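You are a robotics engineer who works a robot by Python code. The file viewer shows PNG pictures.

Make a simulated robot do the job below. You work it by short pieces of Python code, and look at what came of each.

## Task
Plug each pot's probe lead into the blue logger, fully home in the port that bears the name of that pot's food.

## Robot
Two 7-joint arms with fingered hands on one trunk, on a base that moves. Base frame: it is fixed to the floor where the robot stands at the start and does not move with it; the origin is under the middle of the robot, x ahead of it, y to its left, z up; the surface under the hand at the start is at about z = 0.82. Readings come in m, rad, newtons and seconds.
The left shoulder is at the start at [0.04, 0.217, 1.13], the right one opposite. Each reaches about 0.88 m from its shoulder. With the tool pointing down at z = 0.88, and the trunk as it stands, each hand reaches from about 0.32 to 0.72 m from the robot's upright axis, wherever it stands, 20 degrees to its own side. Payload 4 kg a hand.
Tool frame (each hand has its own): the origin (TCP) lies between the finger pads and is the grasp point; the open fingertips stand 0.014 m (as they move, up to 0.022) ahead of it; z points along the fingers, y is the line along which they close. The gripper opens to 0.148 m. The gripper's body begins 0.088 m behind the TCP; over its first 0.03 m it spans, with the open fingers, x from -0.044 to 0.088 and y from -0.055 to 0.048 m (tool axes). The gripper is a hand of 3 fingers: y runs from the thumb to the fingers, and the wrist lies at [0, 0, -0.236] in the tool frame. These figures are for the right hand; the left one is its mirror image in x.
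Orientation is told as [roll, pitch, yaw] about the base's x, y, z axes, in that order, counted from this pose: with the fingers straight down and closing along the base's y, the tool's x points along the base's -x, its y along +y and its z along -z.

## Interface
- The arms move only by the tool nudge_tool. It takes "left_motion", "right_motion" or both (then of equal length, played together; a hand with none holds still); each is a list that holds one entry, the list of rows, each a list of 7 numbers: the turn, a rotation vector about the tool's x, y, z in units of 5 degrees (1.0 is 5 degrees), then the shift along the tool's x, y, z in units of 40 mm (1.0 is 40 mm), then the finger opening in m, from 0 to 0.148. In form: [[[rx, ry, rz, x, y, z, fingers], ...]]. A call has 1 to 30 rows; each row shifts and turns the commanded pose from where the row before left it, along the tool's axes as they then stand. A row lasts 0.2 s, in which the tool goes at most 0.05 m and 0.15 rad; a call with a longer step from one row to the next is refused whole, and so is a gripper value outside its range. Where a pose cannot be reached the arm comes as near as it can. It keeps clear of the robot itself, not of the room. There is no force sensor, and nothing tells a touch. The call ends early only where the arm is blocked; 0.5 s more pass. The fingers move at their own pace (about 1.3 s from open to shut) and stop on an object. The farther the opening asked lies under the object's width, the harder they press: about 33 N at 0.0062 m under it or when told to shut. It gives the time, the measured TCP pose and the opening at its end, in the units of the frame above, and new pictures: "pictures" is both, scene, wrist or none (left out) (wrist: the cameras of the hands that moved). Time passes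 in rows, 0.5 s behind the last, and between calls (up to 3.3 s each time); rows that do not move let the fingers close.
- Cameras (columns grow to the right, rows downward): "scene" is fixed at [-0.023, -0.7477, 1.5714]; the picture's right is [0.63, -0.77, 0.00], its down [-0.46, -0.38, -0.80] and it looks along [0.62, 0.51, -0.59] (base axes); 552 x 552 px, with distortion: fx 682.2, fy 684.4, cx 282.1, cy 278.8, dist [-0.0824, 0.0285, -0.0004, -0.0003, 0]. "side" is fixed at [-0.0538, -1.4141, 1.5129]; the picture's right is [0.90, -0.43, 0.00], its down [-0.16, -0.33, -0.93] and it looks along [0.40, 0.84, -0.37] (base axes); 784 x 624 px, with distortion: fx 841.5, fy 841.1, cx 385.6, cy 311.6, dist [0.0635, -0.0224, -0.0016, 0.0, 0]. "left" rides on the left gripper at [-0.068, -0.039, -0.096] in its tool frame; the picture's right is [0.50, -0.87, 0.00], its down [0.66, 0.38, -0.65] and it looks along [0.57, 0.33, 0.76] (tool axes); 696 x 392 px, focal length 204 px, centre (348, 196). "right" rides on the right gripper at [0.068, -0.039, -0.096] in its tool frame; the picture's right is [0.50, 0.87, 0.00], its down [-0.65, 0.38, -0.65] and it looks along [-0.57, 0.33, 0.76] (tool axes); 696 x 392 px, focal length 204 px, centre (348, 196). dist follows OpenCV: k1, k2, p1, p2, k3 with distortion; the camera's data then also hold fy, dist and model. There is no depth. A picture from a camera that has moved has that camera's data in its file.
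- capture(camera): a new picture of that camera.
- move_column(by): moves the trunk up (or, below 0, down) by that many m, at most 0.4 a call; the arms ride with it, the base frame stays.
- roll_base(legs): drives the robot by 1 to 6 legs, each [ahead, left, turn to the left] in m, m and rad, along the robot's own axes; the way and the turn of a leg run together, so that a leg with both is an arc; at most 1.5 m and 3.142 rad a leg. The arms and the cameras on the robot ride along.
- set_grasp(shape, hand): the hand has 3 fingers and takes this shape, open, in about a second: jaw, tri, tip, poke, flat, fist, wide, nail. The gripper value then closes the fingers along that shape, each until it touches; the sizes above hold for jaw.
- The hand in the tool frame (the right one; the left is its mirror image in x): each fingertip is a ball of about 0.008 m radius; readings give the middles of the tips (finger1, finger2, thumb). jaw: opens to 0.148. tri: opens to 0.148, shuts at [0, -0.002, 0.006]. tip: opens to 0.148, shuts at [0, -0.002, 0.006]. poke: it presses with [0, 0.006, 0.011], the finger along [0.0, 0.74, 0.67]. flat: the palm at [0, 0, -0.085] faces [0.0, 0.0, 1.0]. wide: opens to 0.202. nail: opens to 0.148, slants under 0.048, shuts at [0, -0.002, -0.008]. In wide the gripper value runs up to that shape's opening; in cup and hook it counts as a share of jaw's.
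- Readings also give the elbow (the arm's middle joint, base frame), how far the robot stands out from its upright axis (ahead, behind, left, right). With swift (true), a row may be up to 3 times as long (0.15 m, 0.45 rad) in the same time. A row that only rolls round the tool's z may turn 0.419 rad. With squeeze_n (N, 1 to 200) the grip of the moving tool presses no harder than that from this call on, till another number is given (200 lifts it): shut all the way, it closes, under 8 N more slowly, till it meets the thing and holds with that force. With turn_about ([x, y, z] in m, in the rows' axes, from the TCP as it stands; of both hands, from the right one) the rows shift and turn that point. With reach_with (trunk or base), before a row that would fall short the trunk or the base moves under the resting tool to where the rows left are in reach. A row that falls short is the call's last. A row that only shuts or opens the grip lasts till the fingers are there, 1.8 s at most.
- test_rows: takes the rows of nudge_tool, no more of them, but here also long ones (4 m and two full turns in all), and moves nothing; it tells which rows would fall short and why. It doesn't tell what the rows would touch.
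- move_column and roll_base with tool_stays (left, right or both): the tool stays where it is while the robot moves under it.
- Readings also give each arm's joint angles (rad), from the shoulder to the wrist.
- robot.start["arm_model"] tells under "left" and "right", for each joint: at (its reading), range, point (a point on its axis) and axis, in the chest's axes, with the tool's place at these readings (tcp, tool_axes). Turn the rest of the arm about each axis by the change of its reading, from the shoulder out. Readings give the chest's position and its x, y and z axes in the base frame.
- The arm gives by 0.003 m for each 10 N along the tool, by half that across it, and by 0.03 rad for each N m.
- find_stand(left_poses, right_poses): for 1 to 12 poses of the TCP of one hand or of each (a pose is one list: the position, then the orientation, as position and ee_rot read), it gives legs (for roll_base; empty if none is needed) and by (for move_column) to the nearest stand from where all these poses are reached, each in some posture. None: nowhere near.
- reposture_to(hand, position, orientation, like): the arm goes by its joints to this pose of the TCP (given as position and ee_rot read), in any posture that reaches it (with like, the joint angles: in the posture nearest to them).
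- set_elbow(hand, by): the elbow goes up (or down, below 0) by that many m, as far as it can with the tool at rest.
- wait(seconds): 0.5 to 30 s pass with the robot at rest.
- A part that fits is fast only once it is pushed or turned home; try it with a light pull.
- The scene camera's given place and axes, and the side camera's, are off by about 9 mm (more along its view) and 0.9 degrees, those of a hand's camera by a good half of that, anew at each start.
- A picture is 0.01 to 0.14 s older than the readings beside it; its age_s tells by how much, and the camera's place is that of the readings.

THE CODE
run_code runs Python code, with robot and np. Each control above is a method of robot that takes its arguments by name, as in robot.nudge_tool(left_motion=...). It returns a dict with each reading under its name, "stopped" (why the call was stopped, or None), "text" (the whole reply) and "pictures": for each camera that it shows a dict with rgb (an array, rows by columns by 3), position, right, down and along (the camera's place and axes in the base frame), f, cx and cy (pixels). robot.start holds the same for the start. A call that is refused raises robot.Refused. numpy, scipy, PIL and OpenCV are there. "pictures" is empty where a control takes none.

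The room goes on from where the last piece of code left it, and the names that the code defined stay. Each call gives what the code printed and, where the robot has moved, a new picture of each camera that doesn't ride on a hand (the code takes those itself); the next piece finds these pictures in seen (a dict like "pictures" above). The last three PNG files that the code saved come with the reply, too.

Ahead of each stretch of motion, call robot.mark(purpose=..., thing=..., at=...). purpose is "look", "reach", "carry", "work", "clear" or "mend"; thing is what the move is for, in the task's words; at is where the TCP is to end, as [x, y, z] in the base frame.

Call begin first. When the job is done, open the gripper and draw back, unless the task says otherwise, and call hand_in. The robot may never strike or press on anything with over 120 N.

Request:
begin()

```text
The code runs in /workdir/runs/start0.
clock: 0.0
left_position: [0.5181, 0.0442, 1.1096]
left_ee_rot: [0.001, 0.002, 0.0]
left_grip_width: 0.1479
left_shape: jaw
left_fingertips: [[-0.0707, 0.0411, 0.0054], [0.0711, 0.0408, 0.0055], [0.0, -0.0821, 0.0058]]
left_joint angles: [2.073, 0.237, -1.702, 1.316, -1.805, 2.079, -1.203]
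left_elbow: [0.3618, 0.273, 1.3015]
right_position: [0.3856, -0.3627, 1.1594]
right_ee_rot: [0.001, 0.002, -0.001]
right_grip_width: 0.1479
right_shape: jaw
right_fingertips: [[0.071, 0.0408, 0.0069], [-0.0711, 0.0411, 0.0065], [0.0006, -0.0821, 0.0054]]
right_joint angles: [-0.192, 2.382, 0.407, 1.78, -1.347, 1.826, 1.436]
right_elbow: [0.1179, -0.4609, 1.3929]
trunk travel left (down, up): [-0.3, 0.206]
robot x, y, heading: [0.0006, 0.0036, -0.002]
stands out: [0.613, 0.276, 0.342, 0.541]
chest position: [0.0039, -0.0008, 1.1283]
chest axes: [[1.0, 0.0, -0.004], [0.0, 1.0, 0.0013], [0.004, -0.0013, 1.0]]
at 0 s; pictures: scene, side
```

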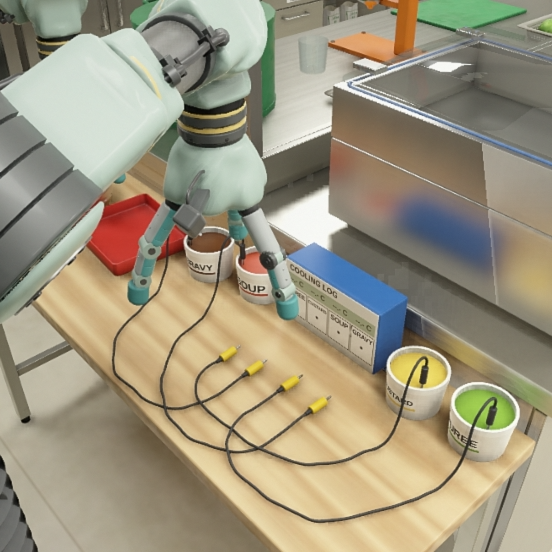

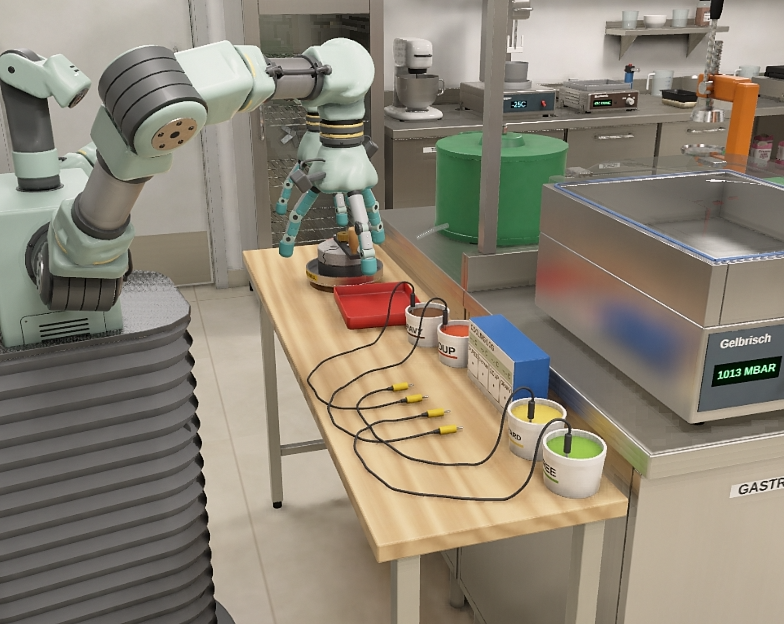

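```python
from PIL import Image
import cv2, json
print(robot.start.keys())
P={}
for c in ['scene','side','left','right']:
    r=robot.capture(camera=c)
    P[c]=r['pictures'][c]
    print(c,{k:v for k,v in P[c].items() if k!='rgb'})
def save(img,name,scale=1,box=None):
    a=img['rgb'] if isinstance(img,dict) else img
    a=np.asarray(a).astype(np.uint8)
    if box: a=a[box[1]:box[3],box[0]:box[2]]
    if scale!=1: a=cv2.resize(a,None,fx=scale,fy=scale,interpolation=cv2.INTER_CUBIC)
    Image.fromarray(a).save(name)
save(P['left'],'l.png',2);save(P['right'],'r.png',2);save(P['scene'],'s.png',3,(90,200,552,552))
print(robot.start['arm_model'])
```

```text
dict_keys(['stopped', 'text', 'clock', 'left_position', 'left_ee_rot', 'left_grip_width', 'left_shape', 'left_fingertips', 'left_joint angles', 'left_elbow', 'right_position', 'right_ee_rot', 'right_grip_width', 'right_shape', 'right_fingertips', 'right_joint angles', 'right_elbow', 'trunk travel left (down, up)', 'robot x, y, heading', 'stands out', 'chest position', 'chest axes', 'pictures', 'arm_model'])
scene {'position': array([-0.023 , -0.7477,  1.5714]), 'right': array([ 0.6326, -0.7745,  0.    ]), 'down': array([-0.4607, -0.3763, -0.8038]), 'along': array([ 0.6226,  0.5085, -0.5948]), 'f': 682.2, 'cx': 282.1, 'cy': 278.8, 'fy': 684.4, 'dist': array([-0.0824,  0.0285, -0.0004, -0.0003,  0.    ]), 'model': 'radial', 'age_s': 0.109}
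side {'position': array([-0.0538, -1.4141,  1.5129]), 'right': array([ 0.9009, -0.434 ,  0.    ]), 'down': array([-0.1592, -0.3306, -0.9303]), 'along': array([ 0.4037,  0.8381, -0.3669]), 'f': 841.5, 'cx': 385.6, 'cy': 311.6, 'fy': 841.1, 'dist': array([ 0.0635, -0.0224, -0.0016,  0.    ,  0.    ]), 'model': 'radial', 'age_s': 0.055}
left {'position': array([0.5854, 0.0045, 1.2038]), 'right': array([-0.4979, -0.8673, -0.0011]), 'down': array([-0.6561,  0.3759,  0.6544]), 'along': array([-0.5672,  0.3265, -0.7562]), 'f': 204.5, 'cx': 348.0, 'cy': 196.0, 'age_s': 0.019}
right {'position': array([ 0.3165, -0.4001,  1.2571]), 'right': array([-0.4996,  0.8662,  0.0011]), 'down': array([0.6554, 0.3772, 0.6543]), 'along': array([ 0.5664,  0.3276, -0.7563]), 'f': 204.5, 'cx': 348.0, 'cy': 196.0, 'age_s': 0.024}
{'left': {'at': [2.0738, 0.23789, -1.70135, 1.31545, -1.80415, 2.07939, -1.20253], 'range': [[-1.15192, 2.96706], [-0.40143, 2.56563], [-2.56563, 2.56563], [0.03491, 2.51327], [-2.86234, 2.86234], [-2.86234, 2.86234], [-3.00197, 3.00197]], 'point': [[0.0355, 0.1479, 0.0008], [0.0355, 0.218, 0.0007], [0.1286, 0.2439, 0.0523], [0.3538, 0.2754, 0.1729], [0.4186, 0.212, 0.1973], [0.508, 0.0471, 0.22], [0.5084, 0.047, 0.165]], 'axis': [[0.0, -1.0, 0.0013], [-0.4855, 0.0011, 0.8742], [-0.8496, -0.2363, -0.4715], [0.4546, 0.1253, -0.8818], [-0.4733, 0.8727, -0.12], [0.3079, 0.809, 0.5007], [-0.007, 0.002, 1.0]], 'slides': [False, False, False, False, False, False, False], 'tcp': [0.5096, 0.0467, -0.0157], 'tool_axes': [[-1.0, -0.0005, -0.007], [-0.0005, 1.0, -0.002], [0.007, -0.002, -1.0]]}, 'right': {'at': [-0.19146, 2.38168, 0.40631, 1.78006, -1.34792, 1.82492, 1.43606], 'range': [[-1.15192, 2.96706], [-0.40143, 2.56563], [-2.56563, 2.56563], [0.03491, 2.51327], [-2.86234, 2.86234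], [-2.86234, 2.86234], [-3.00197, 3.00197]], 'point': [[0.0355, -0.1449, 0.0012], [0.0355, -0.2151, 0.0012], [0.0503, -0.2905, 0.0794], [0.1135, -0.4577, 0.2646], [0.2038, -0.4385, 0.2813], [0.3746, -0.3586, 0.2711], [0.3751, -0.3586, 0.2161]], 'axis': [[0.0, -1.0, 0.0013], [-0.9825, 0.0002, 0.1863], [0.1351, -0.6879, 0.7131], [-0.2704, 0.6668, 0.6945], [0.9043, 0.4233, -0.0543], [0.1217, 0.8573, -0.5002], [0.0087, -0.0012, -1.0]], 'slides': [False, False, False, False, False, False, False], 'tcp': [0.3767, -0.3588, 0.0354], 'tool_axes': [[-1.0, 0.0011, -0.0087], [0.0012, 1.0, -0.0012], [0.0087, -0.0012, -1.0]]}}
at 0 s; pictures: l.png, r.png, s.png
```

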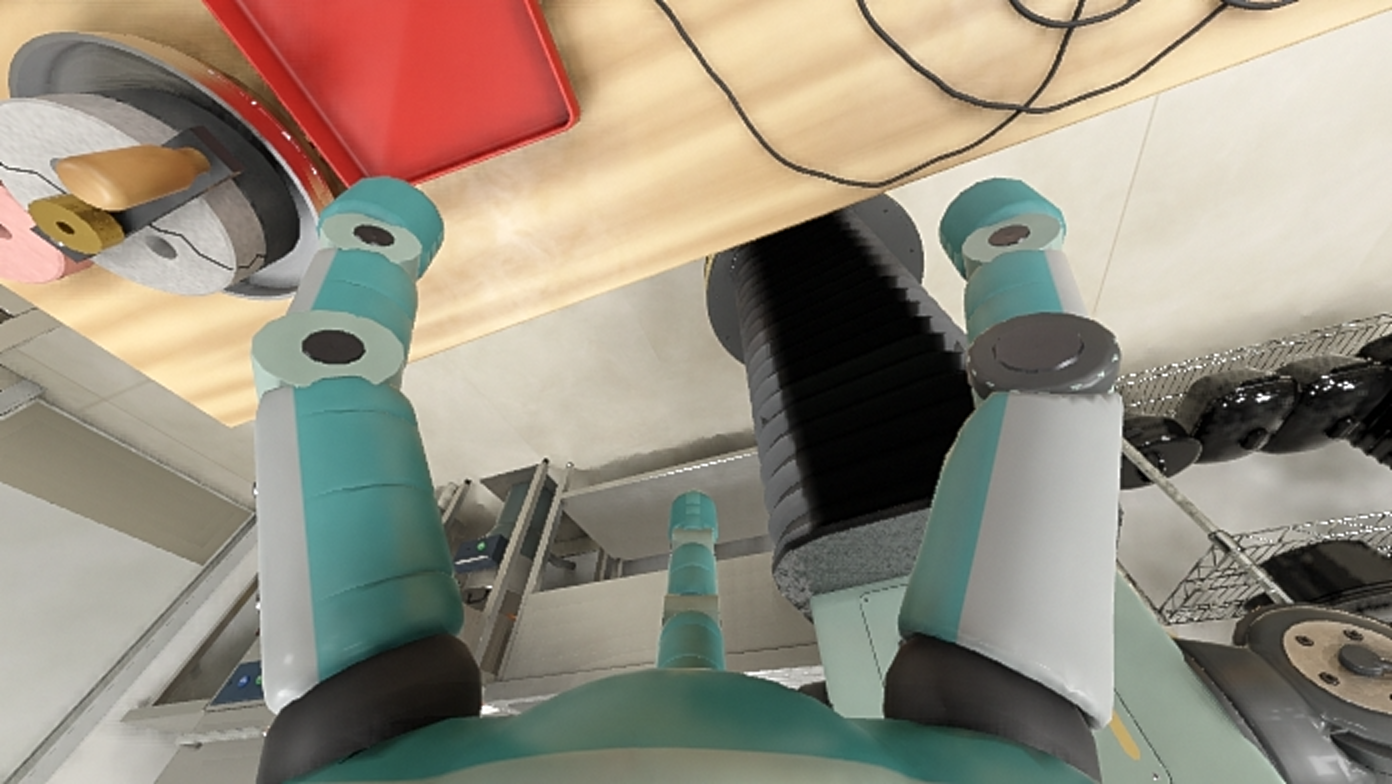

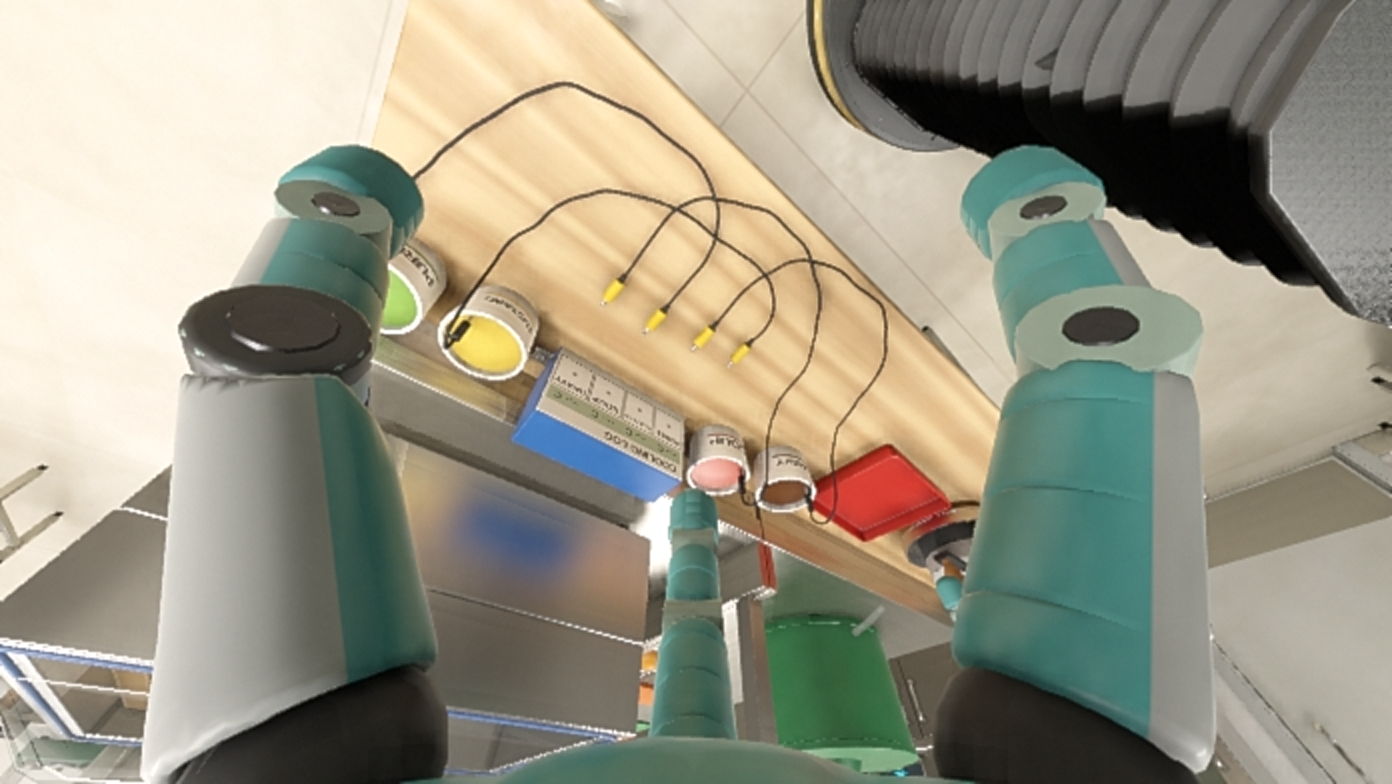

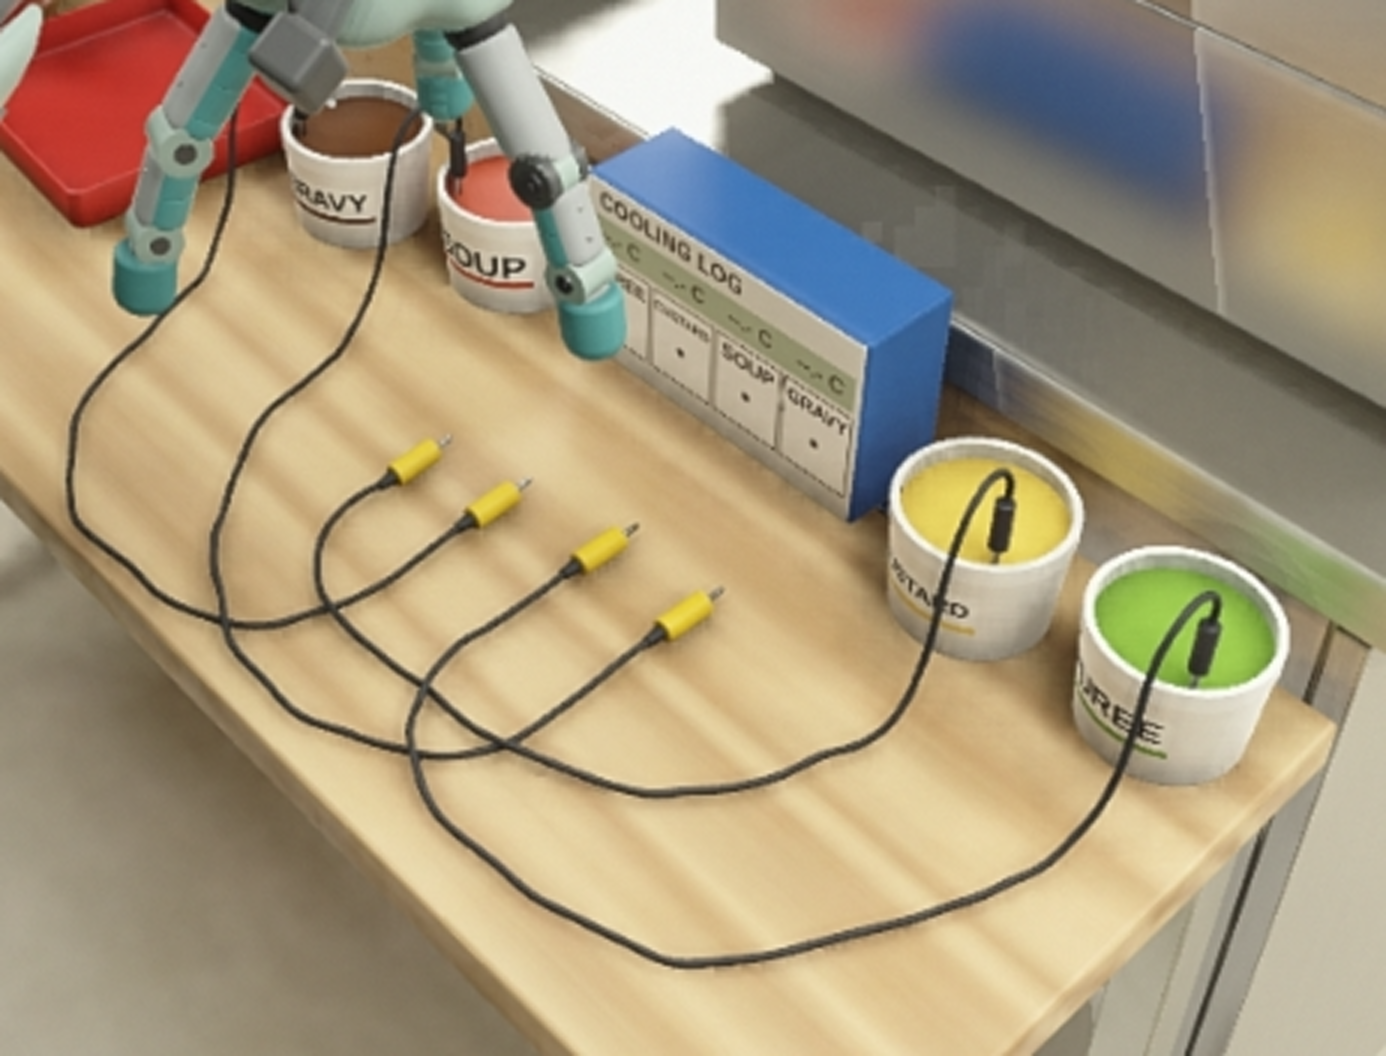

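```python
save(P['right'],'r.png',6,(240,80,460,270));save(P['side'],'sd.png',4,(290,280,620,510));save(P['scene'],'s.png',8,(270,235,420,385))
```

```text
at 0 s; pictures: r.png, sd.png, s.png
```

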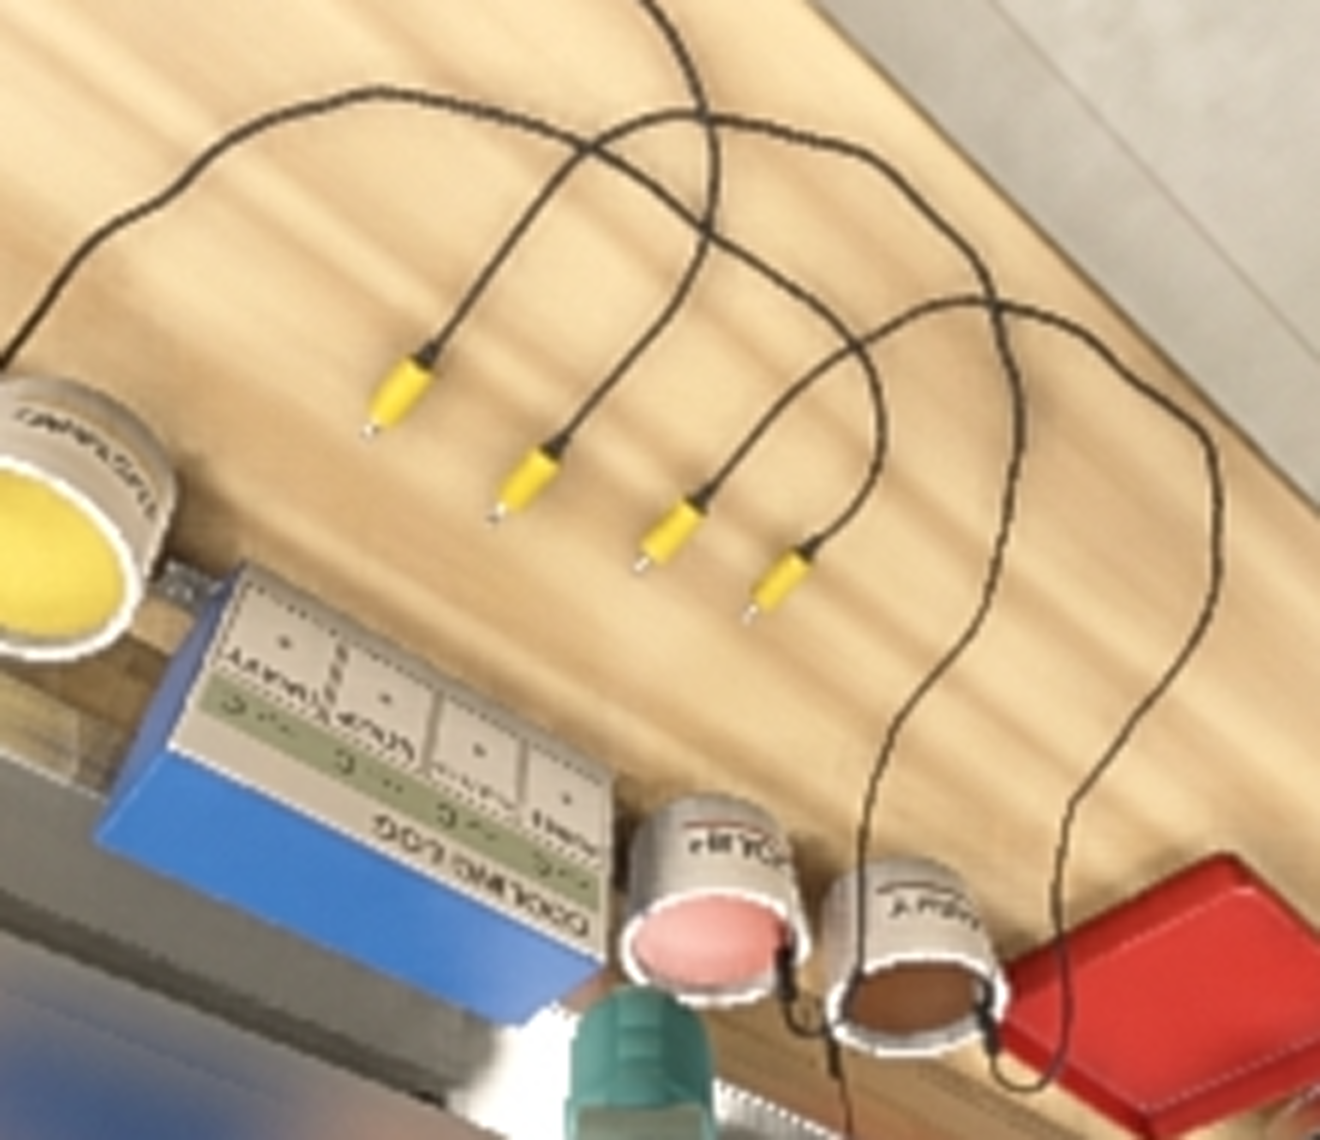

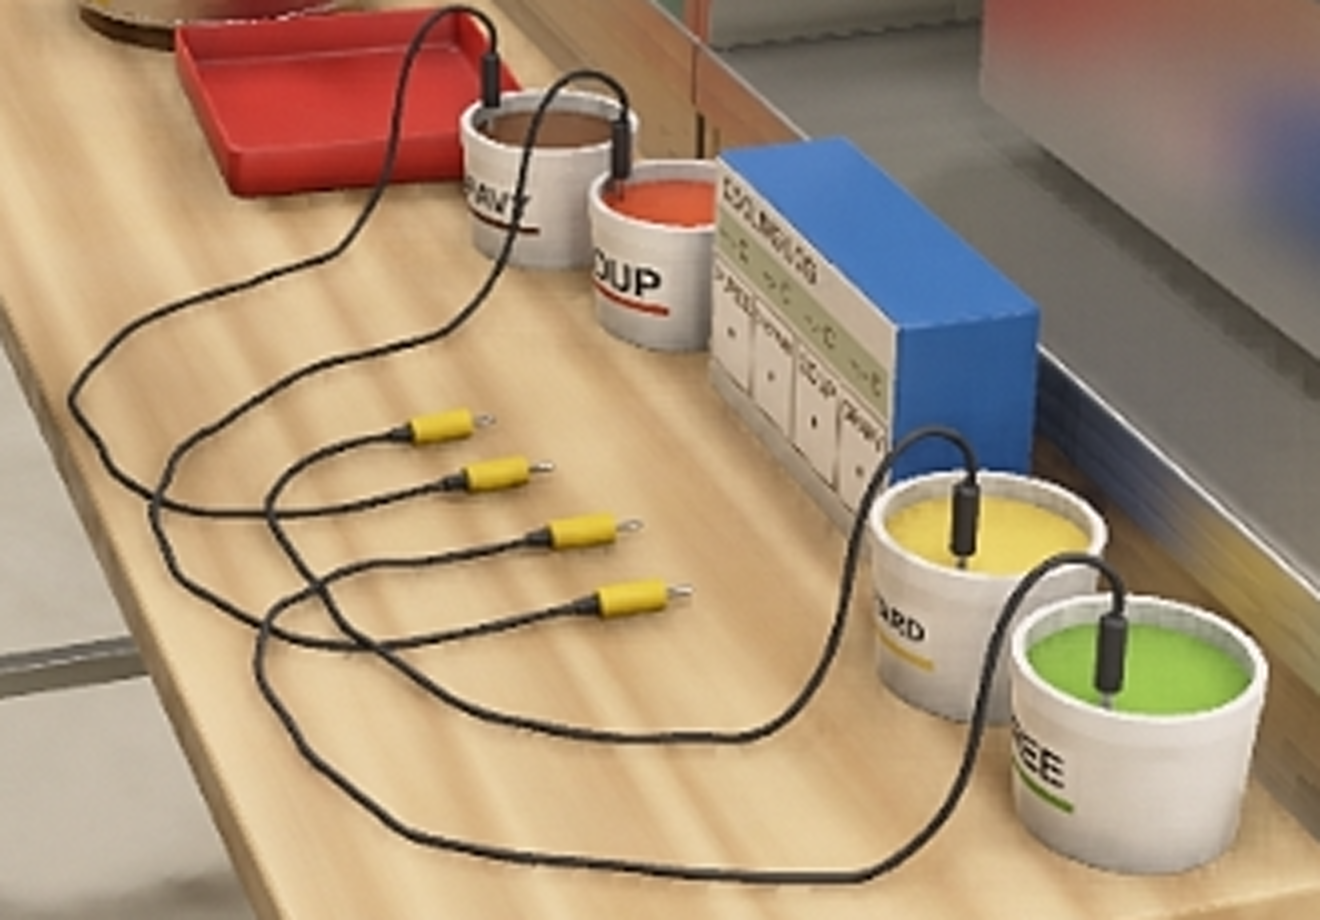

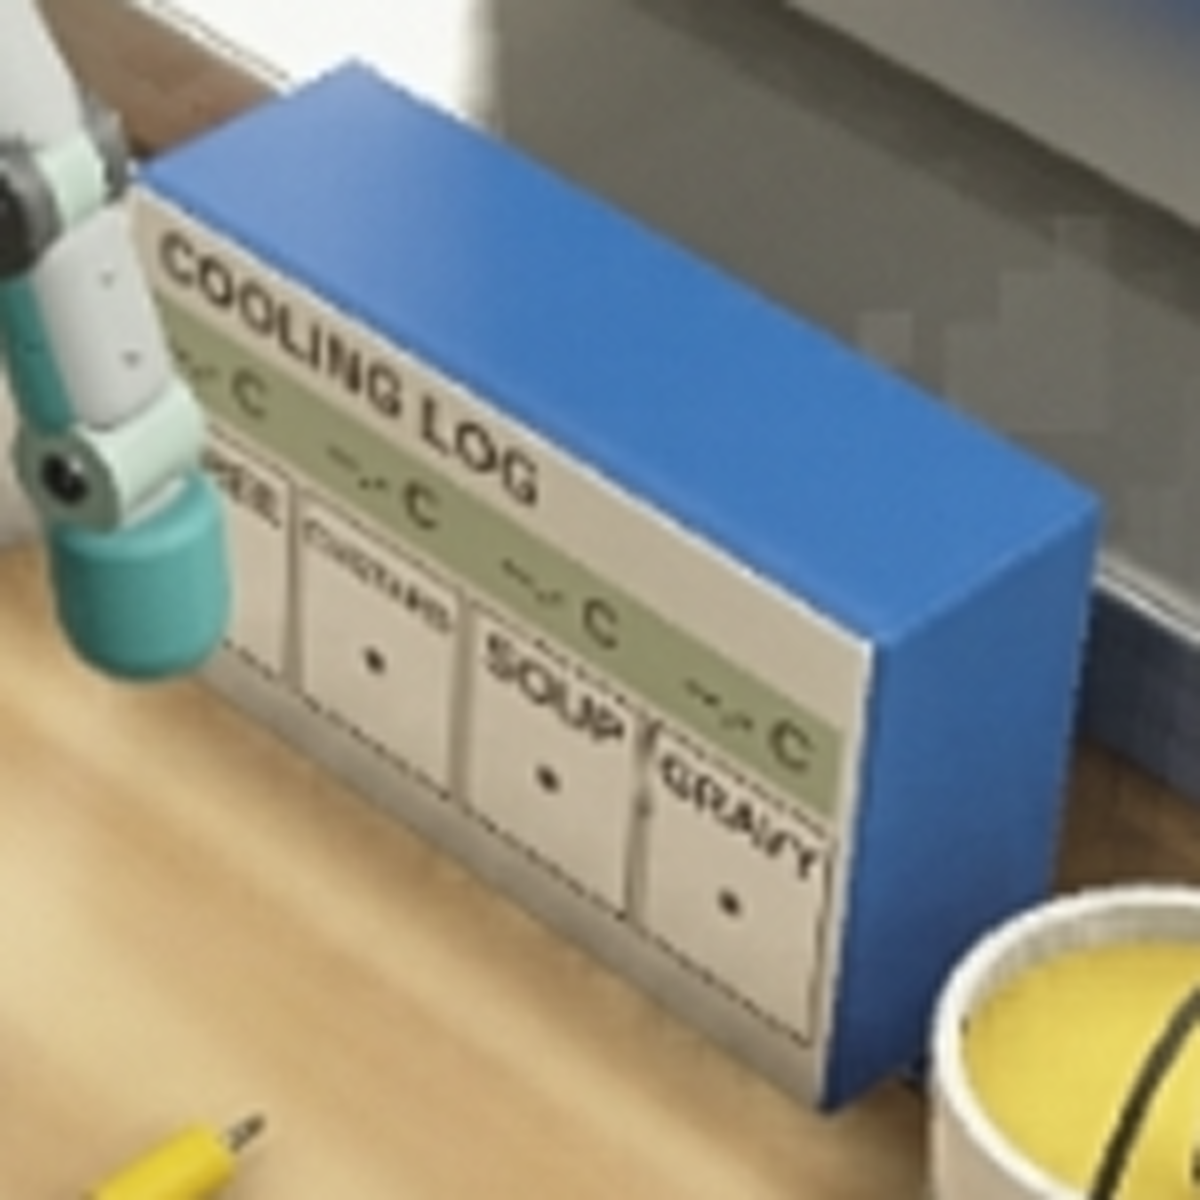

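```python
from scipy.spatial.transform import Rotation as Rot
from scipy.optimize import least_squares
def camR(c):
    M=np.array([c['right'],c['down'],c['along']],float)
    u,s,vt=np.linalg.svd(M); return u@vt
def proj(c,X):
    X=np.atleast_2d(X); q=(X-np.array(c['position']))@camR(c).T
    x=q[:,0]/q[:,2]; y=q[:,1]/q[:,2]
    if 'dist' in c:
        k1,k2,p1,p2,k3=c['dist']; r2=x*x+y*y; d=1+k1*r2+k2*r2*r2+k3*r2**3
        x,y=x*d+2*p1*x*y+p2*(r2+2*x*x), y*d+p1*(r2+2*y*y)+2*p2*x*y
    return np.squeeze(np.c_[c['f']*x+c['cx'],c.get('fy',c['f'])*y+c['cy']])
def ray(c,uv):
    K=np.array([[c['f'],0,c['cx']],[0,c.get('fy',c['f']),c['cy']],[0,0,1.]])
    n=cv2.undistortPoints(np.array([[uv]],float),K,np.array(c.get('dist',np.zeros(5)),float))[0,0]
    d=camR(c).T@np.r_[n,1]; return np.array(c['position'],float),d/np.linalg.norm(d)
def onz(c,uv,z):
    o,d=ray(c,uv); return o+d*(z-o[2])/d[2]
def tri(obs):
    A=np.zeros((3,3));b=np.zeros(3)
    for c,uv in obs:
        o,d=ray(c,uv);M=np.eye(3)-np.outer(d,d);A+=M;b+=M@o
    X=np.linalg.solve(A,b)
    return X,[np.round(proj(c,X)-np.array(uv),1) for c,uv in obs]
def un(p,box,s): return ((p[0]+.5)/s-.5+box[0],(p[1]+.5)/s-.5+box[1])
np.set_printoptions(precision=4,suppress=True,linewidth=160)
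R_=lambda p:un(p,(240,80),6); SD=lambda p:un(p,(290,280),4); S8=lambda p:un(p,(270,235),8); S3=lambda p:un(p,(90,200),3)
obs0={
'A':dict(scene=S3((414,461)),side=SD((442,426)),right=R_((781,582))),
'B':dict(scene=S3((494,505)),side=SD((497,473)),right=R_((673,533))),
'C':dict(scene=S3((598,550)),side=SD((583,531)),right=R_((527,481))),
'D':dict(scene=S3((684,616)),side=SD((632,598)),right=R_((400,393))),
'At':dict(scene=S3((451,438)),side=SD((495,419)),right=R_((745,621))),
'Bt':dict(scene=S3((531,481)),side=SD((553,466)),right=R_((637,572))),
'Ct':dict(scene=S3((637,526)),side=SD((640,524)),right=R_((491,521))),
'Dt':dict(scene=S3((722,590)),side=SD((691,591)),right=R_((365,436))),
'p1':dict(side=SD((732,333)),right=R_((567,798))),
'p2':dict(scene=S8((375,660)),side=SD((771,376)),right=R_((478,749))),
'p3':dict(scene=S8((547,778)),side=SD((814,422)),right=R_((385,697))),
'p4':dict(scene=S8((729,904)),side=SD((860,470)),right=R_((285,641))),
'FTR':dict(scene=S8((880,643)),side=SD((898,326)),right=R_((168,748))),
'BTR':dict(scene=S8((1102,497)),side=SD((1039,311)),right=R_((95,836))),
'FBR':dict(scene=S8((828,1115)),right=R_((243,566))),
'FTL':dict(scene=S8((135,175)),side=SD((718,155)),right=R_((607,962))),
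'BTL':dict(scene=S8((355,57)),side=SD((842,138))),
}
for k,o in obs0.items():
    X,e=tri([(P[c],uv) for c,uv in o.items()]); print(k,X,e)
```

```text
A [ 0.5559 -0.1853  0.825 ] [array([11.1,  1.7]), array([-5.7,  0.7]), array([3.6, 2.2])]
B [ 0.5554 -0.2412  0.828 ] [array([10.8,  1.4]), array([-5.6,  0.4]), array([3.4, 1.9])]
C [ 0.5624 -0.3053  0.8299] [array([11.4,  1.8]), array([-6.2, -0.2]), array([3.5, 2. ])]
D [ 0.5521 -0.3654  0.8311] [array([10.8,  1.8]), array([-6.4, -0.4]), array([3.2, 2.2])]
At [ 0.5826 -0.1869  0.8235] [array([10.6,  1.8]), array([-5.5,  0.7]), array([3.4, 2.2])]
Bt [ 0.5816 -0.2439  0.8268] [array([10.5,  1.7]), array([-5.8,  0.4]), array([3.2, 2.1])]
Ct [ 0.5877 -0.3098  0.8295] [array([10.9,  2.1]), array([-6.1, -0.2]), array([3.3, 2.1])]
Dt [ 0.577  -0.37    0.8308] [array([10.6,  2.4]), array([-6.5, -0.5]), array([3. , 2.5])]
p1 [ 0.6881 -0.2317  0.8628] [array([-1.5,  1.4]), array([-0.7,  1.2])]
p2 [ 0.6778 -0.2691  0.8631] [array([10.6,  3. ]), array([-5.3, -0.3]), array([3.5, 2.2])]
p3 [ 0.669  -0.3173  0.8642] [array([10.6,  3. ]), array([-5.7, -0.5]), array([3.4, 2.3])]
p4 [ 0.6606 -0.3651  0.8651] [array([10.4,  2.7]), array([-6.1, -0.4]), array([3.2, 2.4])]
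FTR [ 0.6589 -0.3906  0.9431] [array([10. ,  3.2]), array([-5.4, -0.9]), array([3.6, 2.4])]
BTR [ 0.7199 -0.4011  0.9425] [array([10. ,  4.2]), array([-5.4, -1.2]), array([3.6, 2.6])]
FBR [ 0.6167 -0.3997  0.8746] [array([ 1.9, -2.4]), array([ 1.1, -1.7])]
FTL [ 0.6981 -0.1891  0.9356] [array([10.1,  3.1]), array([-3.9, -0. ]), array([4.1, 2.3])]
BTL [ 0.7928 -0.1565  0.9125] [array([ 1.2, -2. ]), array([-1.4,  1.6])]
at 0 s; pictures: none, as the robot has not moved
```

```python
def avgcap(cam,n=6):
    ims=[robot.capture(camera=cam)['pictures'][cam] for i in range(n)]
    c=dict(ims[-1]); c['rgb']=np.mean([np.asarray(i['rgb'],float) for i in ims],0); c['sd']=np.std([np.asarray(i['rgb'],float) for i in ims],0).mean()
    return c
P0={c:avgcap(c,8) for c in ['scene','side','right','left']}
print({c:P0[c]['sd'] for c in P0})
save(P0['scene'],'s.png',5,(110,110,330,330)); save(P0['side'],'sd.png',6,(260,110,400,290)); save(P0['right'],'r.png',4,(70,50,400,392))
st=robot.start
def eeR(e): return Rot.from_euler('xyz',e).as_matrix()@np.diag([-1.,1,-1])
for h in ['right','left']:
    Rm=eeR(st[h+'_ee_rot']);p=np.array(st[h+'_position'])
    T=p+np.array(st[h+'_fingertips'])@Rm.T
    print(h,T,proj(P0['scene'],T),proj(P0['side'],T),proj(P0[h],T),sep='\n')
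```

```text
{'scene': np.float64(0.6909830069613938), 'side': np.float64(0.6902848915630028), 'right': np.float64(4.479772556422006), 'left': np.float64(9.512092304155248)}
right
[[ 0.3146 -0.3218  1.1527]
 [ 0.4567 -0.3217  1.1528]
 [ 0.3849 -0.4448  1.1539]]
[[165.0144 299.7948]
 [258.456  238.6709]
 [306.4471 313.9194]]
[[285.4991 251.9874]
 [376.0939 239.4763]
 [366.5123 269.3296]]
[[483.5409 116.9635]
 [345.5227 255.1892]
 [201.8203 116.8404]]
left
[[ 0.5888  0.0853  1.1041]
 [ 0.447   0.085   1.1043]
 [ 0.5181 -0.0379  1.1037]]
[[120.6003 140.9299]
 [ 46.1192 173.6444]
 [137.8108 180.8128]]
[[349.2799 201.5079]
 [281.0363 209.2729]
 [340.5598 220.8374]]
[[201.2319 120.0245]
 [347.0886 259.5518]
 [491.9223 119.8011]]
at 0 s; pictures: s.png, sd.png, r.png
```

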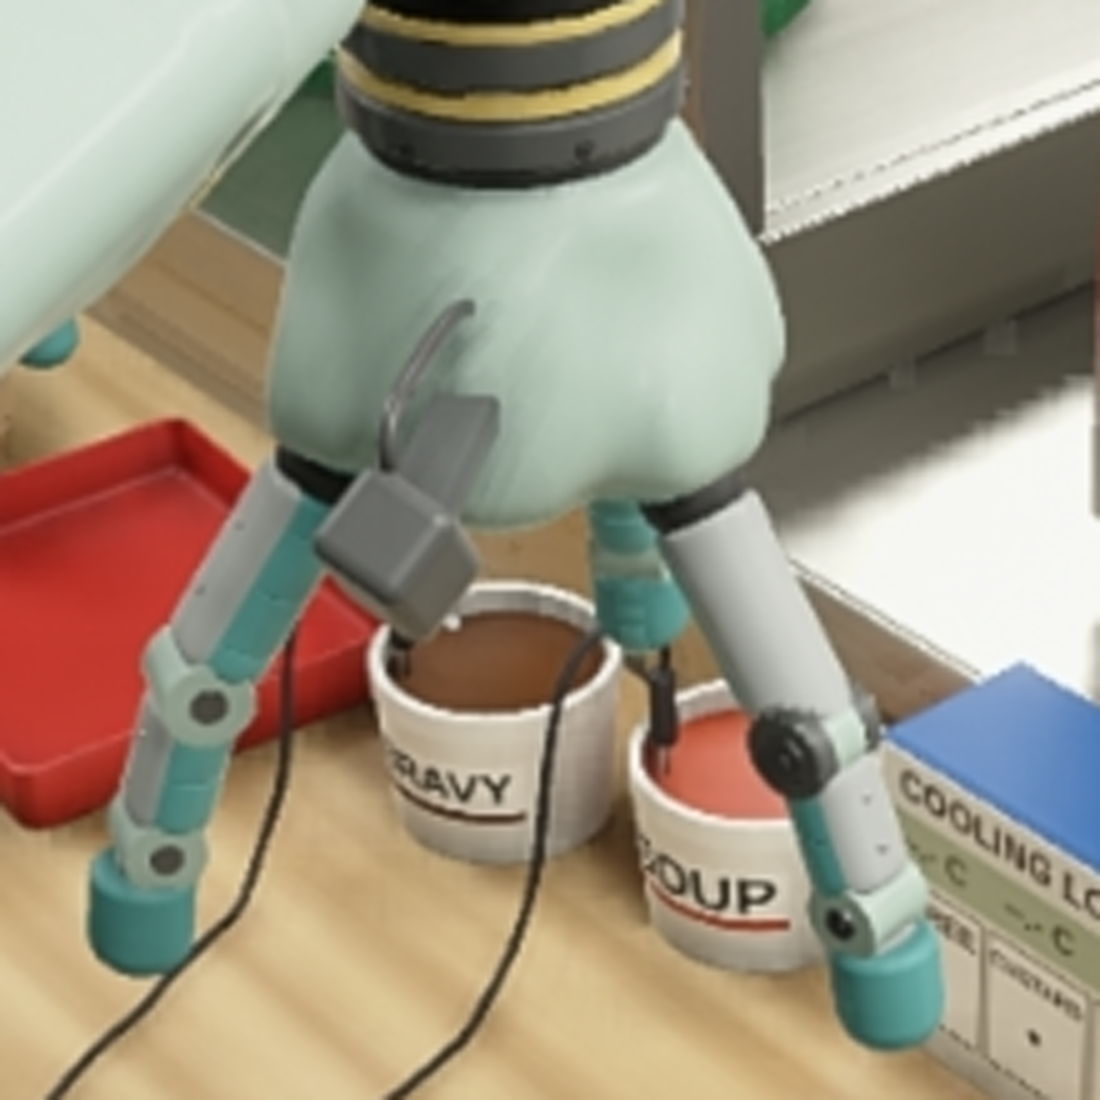

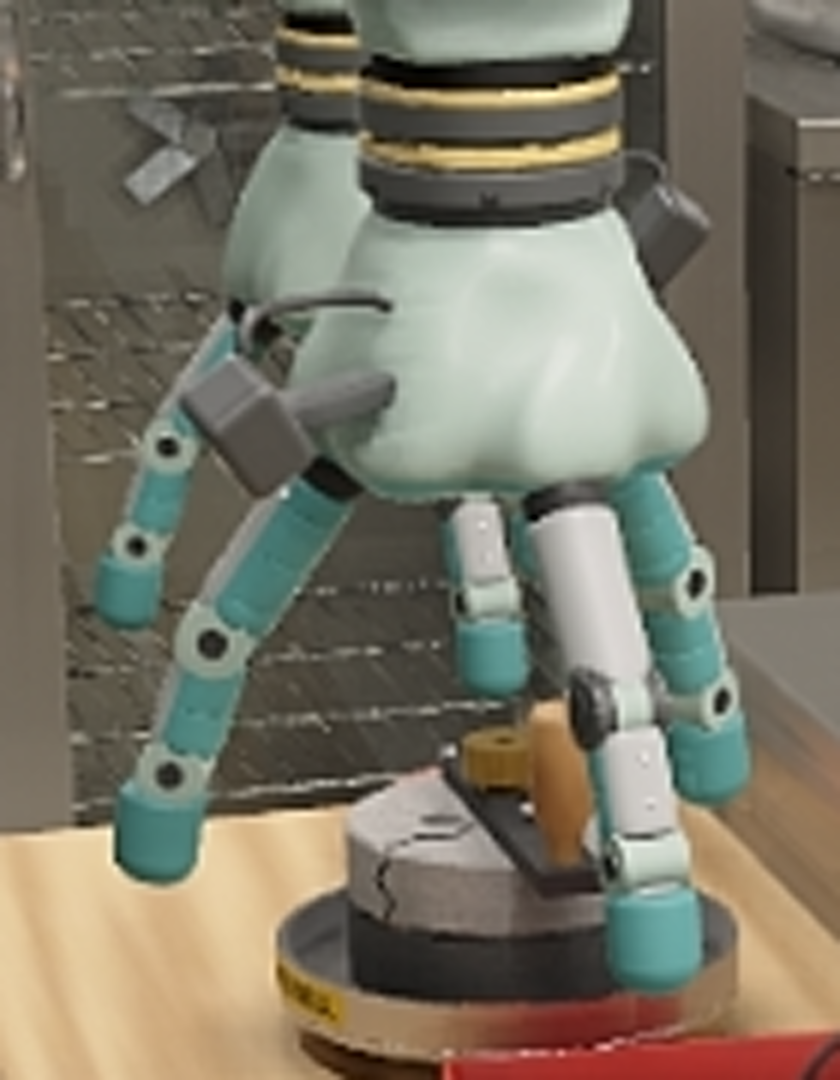

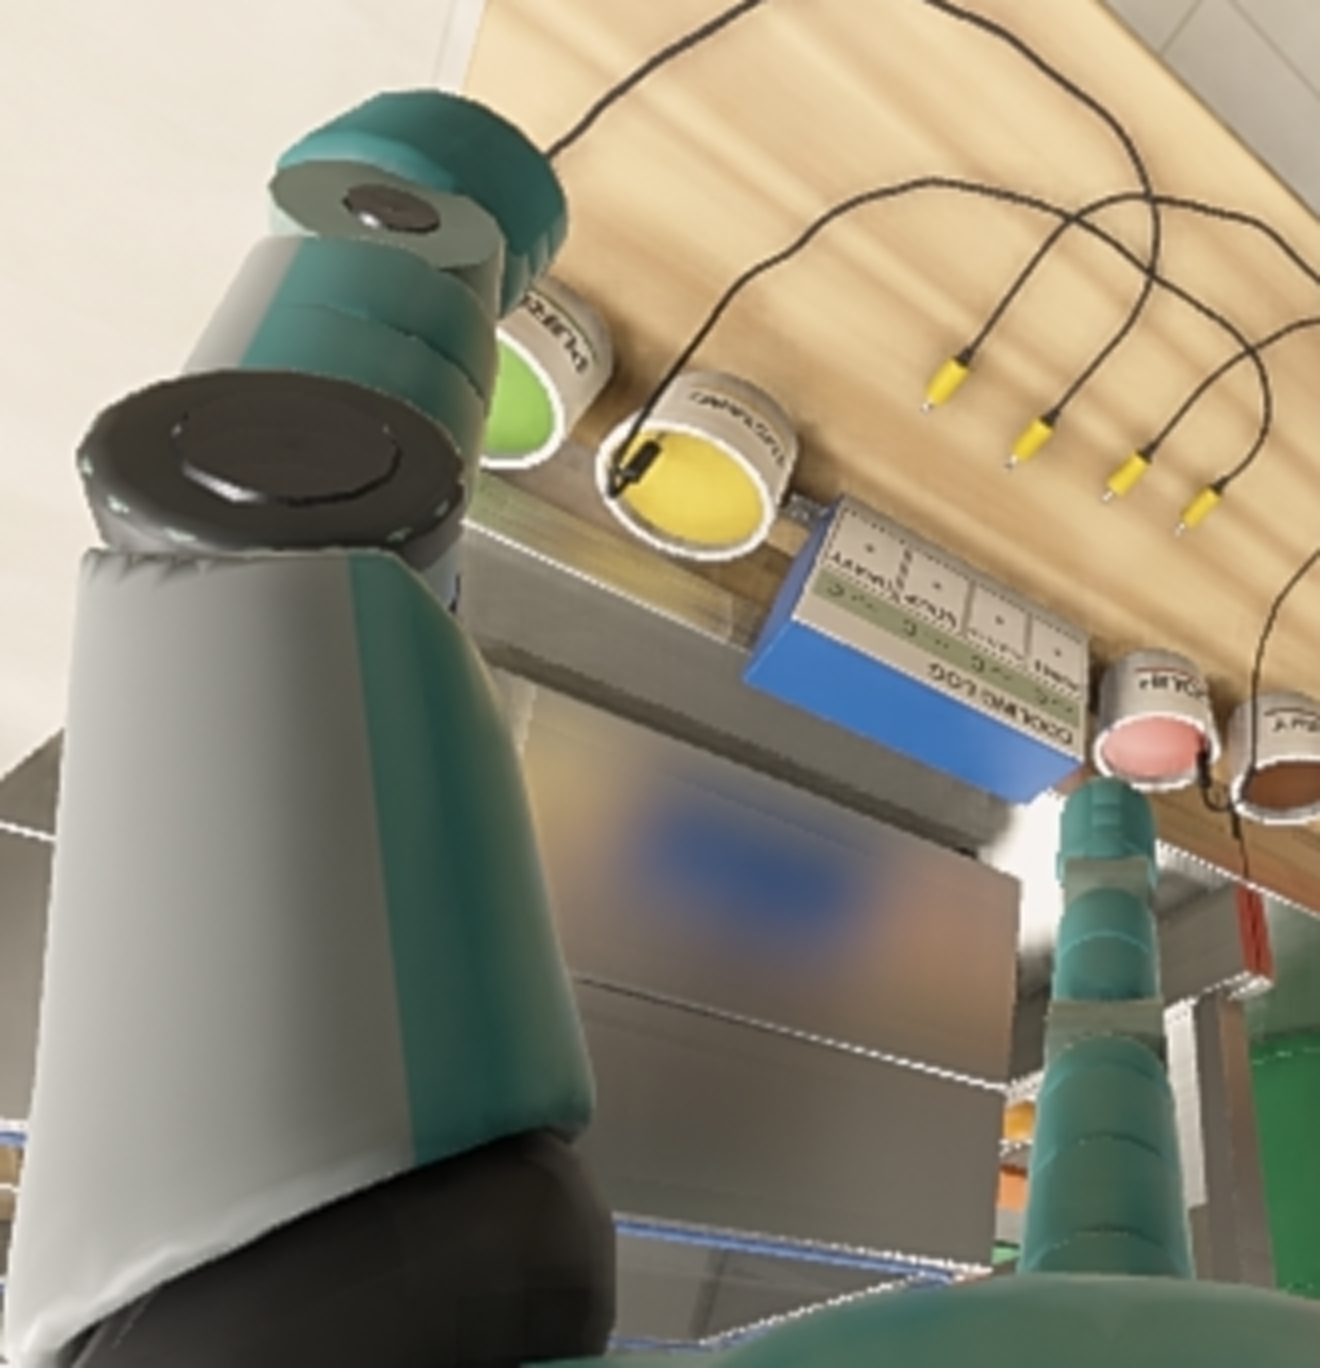

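```python
cR0=eeR(st['right_ee_rot']); cp0=np.array(st['right_position'])
def toolpose(r,h='right'): return np.array(r[h+'_position'],float),eeR(r[h+'_ee_rot'])
# nominal camera in the tool
cam_t=cR0.T@(P0['right']['position']-cp0); cam_R=camR(P0['right'])@cR0
print(cam_t,cam_R)
def corr(c,d):
    Rc=camR(c); o=dict(c); o['position']=np.array(c['position'])+Rc.T@d[:3]
    Rn=Rot.from_rotvec(d[3:6]).as_matrix()@Rc
    o['right'],o['down'],o['along']=Rn; return o
S5=lambda p:un(p,(110,110),5); D6=lambda p:un(p,(260,110),6)
nomt={'f1':np.array([.866,.5,0]),'f2':np.array([-.866,.5,0]),'th':np.array([0,-1.,0])}
tipobs=[('scene','right','f1',S5((141,925))),('scene','right','th',S5((888,996))),('scene','right','f2',S5((640,605))),('scene','left','th',S5((48,333))),
('side','right','f1',D6((157,845))),('side','right','th',D6((654,948))),('side','right','f2',D6((707,767))),('side','left','f1',D6((129,599))),('side','left','th',D6((492,663)))]
names=list(obs0)
X0=np.array([tri([(P0[c],uv) for c,uv in obs0[k].items()])[0] for k in names])
def res(x):
    C={'scene':corr(P0['scene'],x[:6]),'side':corr(P0['side'],x[6:12]),'right':corr(P0['right'],x[12:18])}
    X=dict(zip(names,x[19:].reshape(-1,3))); r=[]
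    for k in names:
        for c,uv in obs0[k].items(): r+=list((proj(C[c],X[k])-uv)/(0.3 if k[0]=='p' or len(k)==1 else 0.7))
    for c,h,f,uv in tipobs:
        p,Rm=toolpose(st,h); T=p+Rm@(nomt[f]*(0.082+x[18])+[0,0,.006]); r+=list((proj(C[c],T)-uv)/0.8)
    sg=np.array([.006,.006,.012,.01,.01,.01])
    r+=list(x[:6]/sg)+list(x[6:12]/sg)+list(x[12:18]/sg/.6)+[x[18]/.003]
    zs=[X[k][2] for k in 'ABCD']; r+=[(z-np.mean(zs))/.0003 for z in zs]
    zs=[X[k][2] for k in ['p1','p2','p3','p4']]; r+=[(z-np.mean(zs))/.0002 for z in zs]
    r+=list((X['p1']+X['p3']-2*X['p2'])/.0002)+list((X['p2']+X['p4']-2*X['p3'])/.0002)
    r+=list((X['FTR']-X['FBR'])[:2]/.001)
    zs=[X[k][2] for k in ['FTR','BTR','FTL','BTL']]; r+=[(z-np.mean(zs))/.0005 for z in zs]
    return np.array(r)
s=least_squares(res,np.r_[np.zeros(19),X0.ravel()],x_scale=0.01)
x=s.x; print(s.cost,x[:6],x[6:12],x[12:18],x[18],sep='\n')
XW=dict(zip(names,x[19:].reshape(-1,3)))
for k in names: print(k,XW[k])
cov=np.linalg.inv(s.jac.T@s.jac); print(np.sqrt(np.diag(cov))[:25])
dcal={'scene':x[:6].copy(),'side':x[6:12].copy(),'right':x[12:18].copy()}
for k in 'ABCD':
    d=XW[k+'t']-XW[k]; print(k,np.linalg.norm(d),np.degrees(np.arctan2(d[1],d[0])))
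d=XW['p1']-XW['p4']; print(np.linalg.norm(d)/3,np.degrees(np.arctan2(-d[0],d[1])))
```

```text
[ 0.0693 -0.0374 -0.0976] [[ 0.5005  0.8657  0.0008]
 [-0.6538  0.3785 -0.6552]
 [-0.5676  0.3274  0.7554]]
20.80098513287356
[ 0.0137  0.0041  0.0127  0.0035 -0.0115 -0.0091]
[ 0.      0.0032 -0.0201  0.0008  0.0011 -0.0074]
[ 0.0012  0.002   0.0067  0.0043 -0.0012  0.0022]
0.0025805055644317846
A [ 0.5615 -0.1914  0.8207]
B [ 0.5625 -0.2453  0.8208]
C [ 0.5707 -0.308   0.8207]
D [ 0.561  -0.3681  0.8207]
At [ 0.5883 -0.1932  0.819 ]
Bt [ 0.5887 -0.2484  0.8199]
Ct [ 0.5966 -0.3126  0.8199]
Dt [ 0.5866 -0.3726  0.8199]
p1 [ 0.6952 -0.2246  0.8542]
p2 [ 0.6872 -0.2723  0.8542]
p3 [ 0.6792 -0.3201  0.8542]
p4 [ 0.6713 -0.3679  0.8542]
FTR [ 0.6696 -0.3942  0.9331]
BTR [ 0.731 -0.405  0.933]
FBR [ 0.6699 -0.3946  0.8166]
FTL [ 0.7017 -0.1983  0.933 ]
BTL [ 0.7634 -0.2081  0.9331]
[0.0023 0.0023 0.0046 0.0033 0.0034 0.0033 0.003  0.0029 0.0083 0.0023 0.0023 0.0039 0.0024 0.0024 0.0029 0.0045 0.0046 0.0037 0.0006 0.0025 0.0032 0.0031
 0.0025 0.003  0.0031]
A 0.026909302043626262 -3.973889303896122
B 0.026427863074828195 -6.897955482872909
C 0.026285517965054954 -10.01785989228364
D 0.026029270707973628 -9.967361187732404
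0.04844161564750659 -9.478109600058223
at 0 s; pictures: none, as the robot has not moved
```

```python
for i in range(3):
    r=robot.capture(camera='right'); print(r.get('right_position'),r.get('right_ee_rot'),r['pictures']['right']['position'],r.get('right_fingertips'))
print(r.keys()); print(r['text'])
def graspR(yaw,th):
    yaw=np.radians(yaw);th=np.radians(th)
    z=np.array([np.sin(th),0,-np.cos(th)]); f=np.array([np.cos(th),0,np.sin(th)])
    M=np.c_[np.cross(-f,z),-f,z]; return Rot.from_euler('z',yaw).as_matrix()@M
def R2e(Rm): return Rot.from_matrix(Rm@np.diag([-1.,1,-1])).as_euler('xyz')
def rows_from(p,Rm,poses):
    rows=[]
    for q,Q,g in poses:
        rv=Rot.from_matrix(Rm.T@Q).as_rotvec(); d=Rm.T@(q-p)
        rows.append([float(v) for v in list(rv/np.radians(5))+list(d/0.04)+[g]]); p,Rm=q,Q
    return rows
def interp(p0,R0,g0,p1,R1,g1,n,ease=True):
    rv=Rot.from_matrix(R0.T@R1).as_rotvec(); out=[]
    for i in range(1,n+1):
        t=i/n
        if ease: t=0.5*t+0.5*(3*t*t-2*t**3)
        out.append((p0+(p1-p0)*t,R0@Rot.from_rotvec(rv*t).as_matrix(),g0+(g1-g0)*t))
    return out
G=graspR(-10,52); print(R2e(G))
pre=np.array([0.53,-0.365,0.90])
ps=interp(cp0,cR0,.148,pre,G,.03,18)
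ps+=[(np.array([0.552,-0.366,0.83]),G,.03),(np.array([0.62,-0.31,0.865]),G,.03),(np.array([0.655,-0.316,0.865]),G,.03),(np.array([0.552,-0.19,0.83]),graspR(-4,52),.03),(np.array([0.67,-0.22,0.865]),G,.03),(np.array([0.65,-0.365,0.865]),G,.03)]
t=robot.test_rows(right_motion=[rows_from(cp0,cR0,ps)]); print(t['text'])
```

```text
None None [ 0.3165 -0.4001  1.2571] None
None None [ 0.3165 -0.4001  1.2571] None
None None [ 0.3165 -0.4001  1.2571] None
dict_keys(['stopped', 'text', 'taken', 'pictures'])
taken
[-0.9076 -0.      1.3963]
right hand would fall short: row 15, 16, 17, 18, 19, 20, 21, 22, 23, 24 (row 15: joint 5 at its end (1 is at the shoulder); short by 0.004 m and 0.017 rad; another posture of the arm reaches the last pose; with reach_with the robot looks for a place from which the rows are in reach)
right fingertips at the last pose, as now bent (base frame): [[0.618, -0.43, 0.832], [0.643, -0.29, 0.832], [0.705, -0.373, 0.929]]
at 0 s; pictures: scene, side
```

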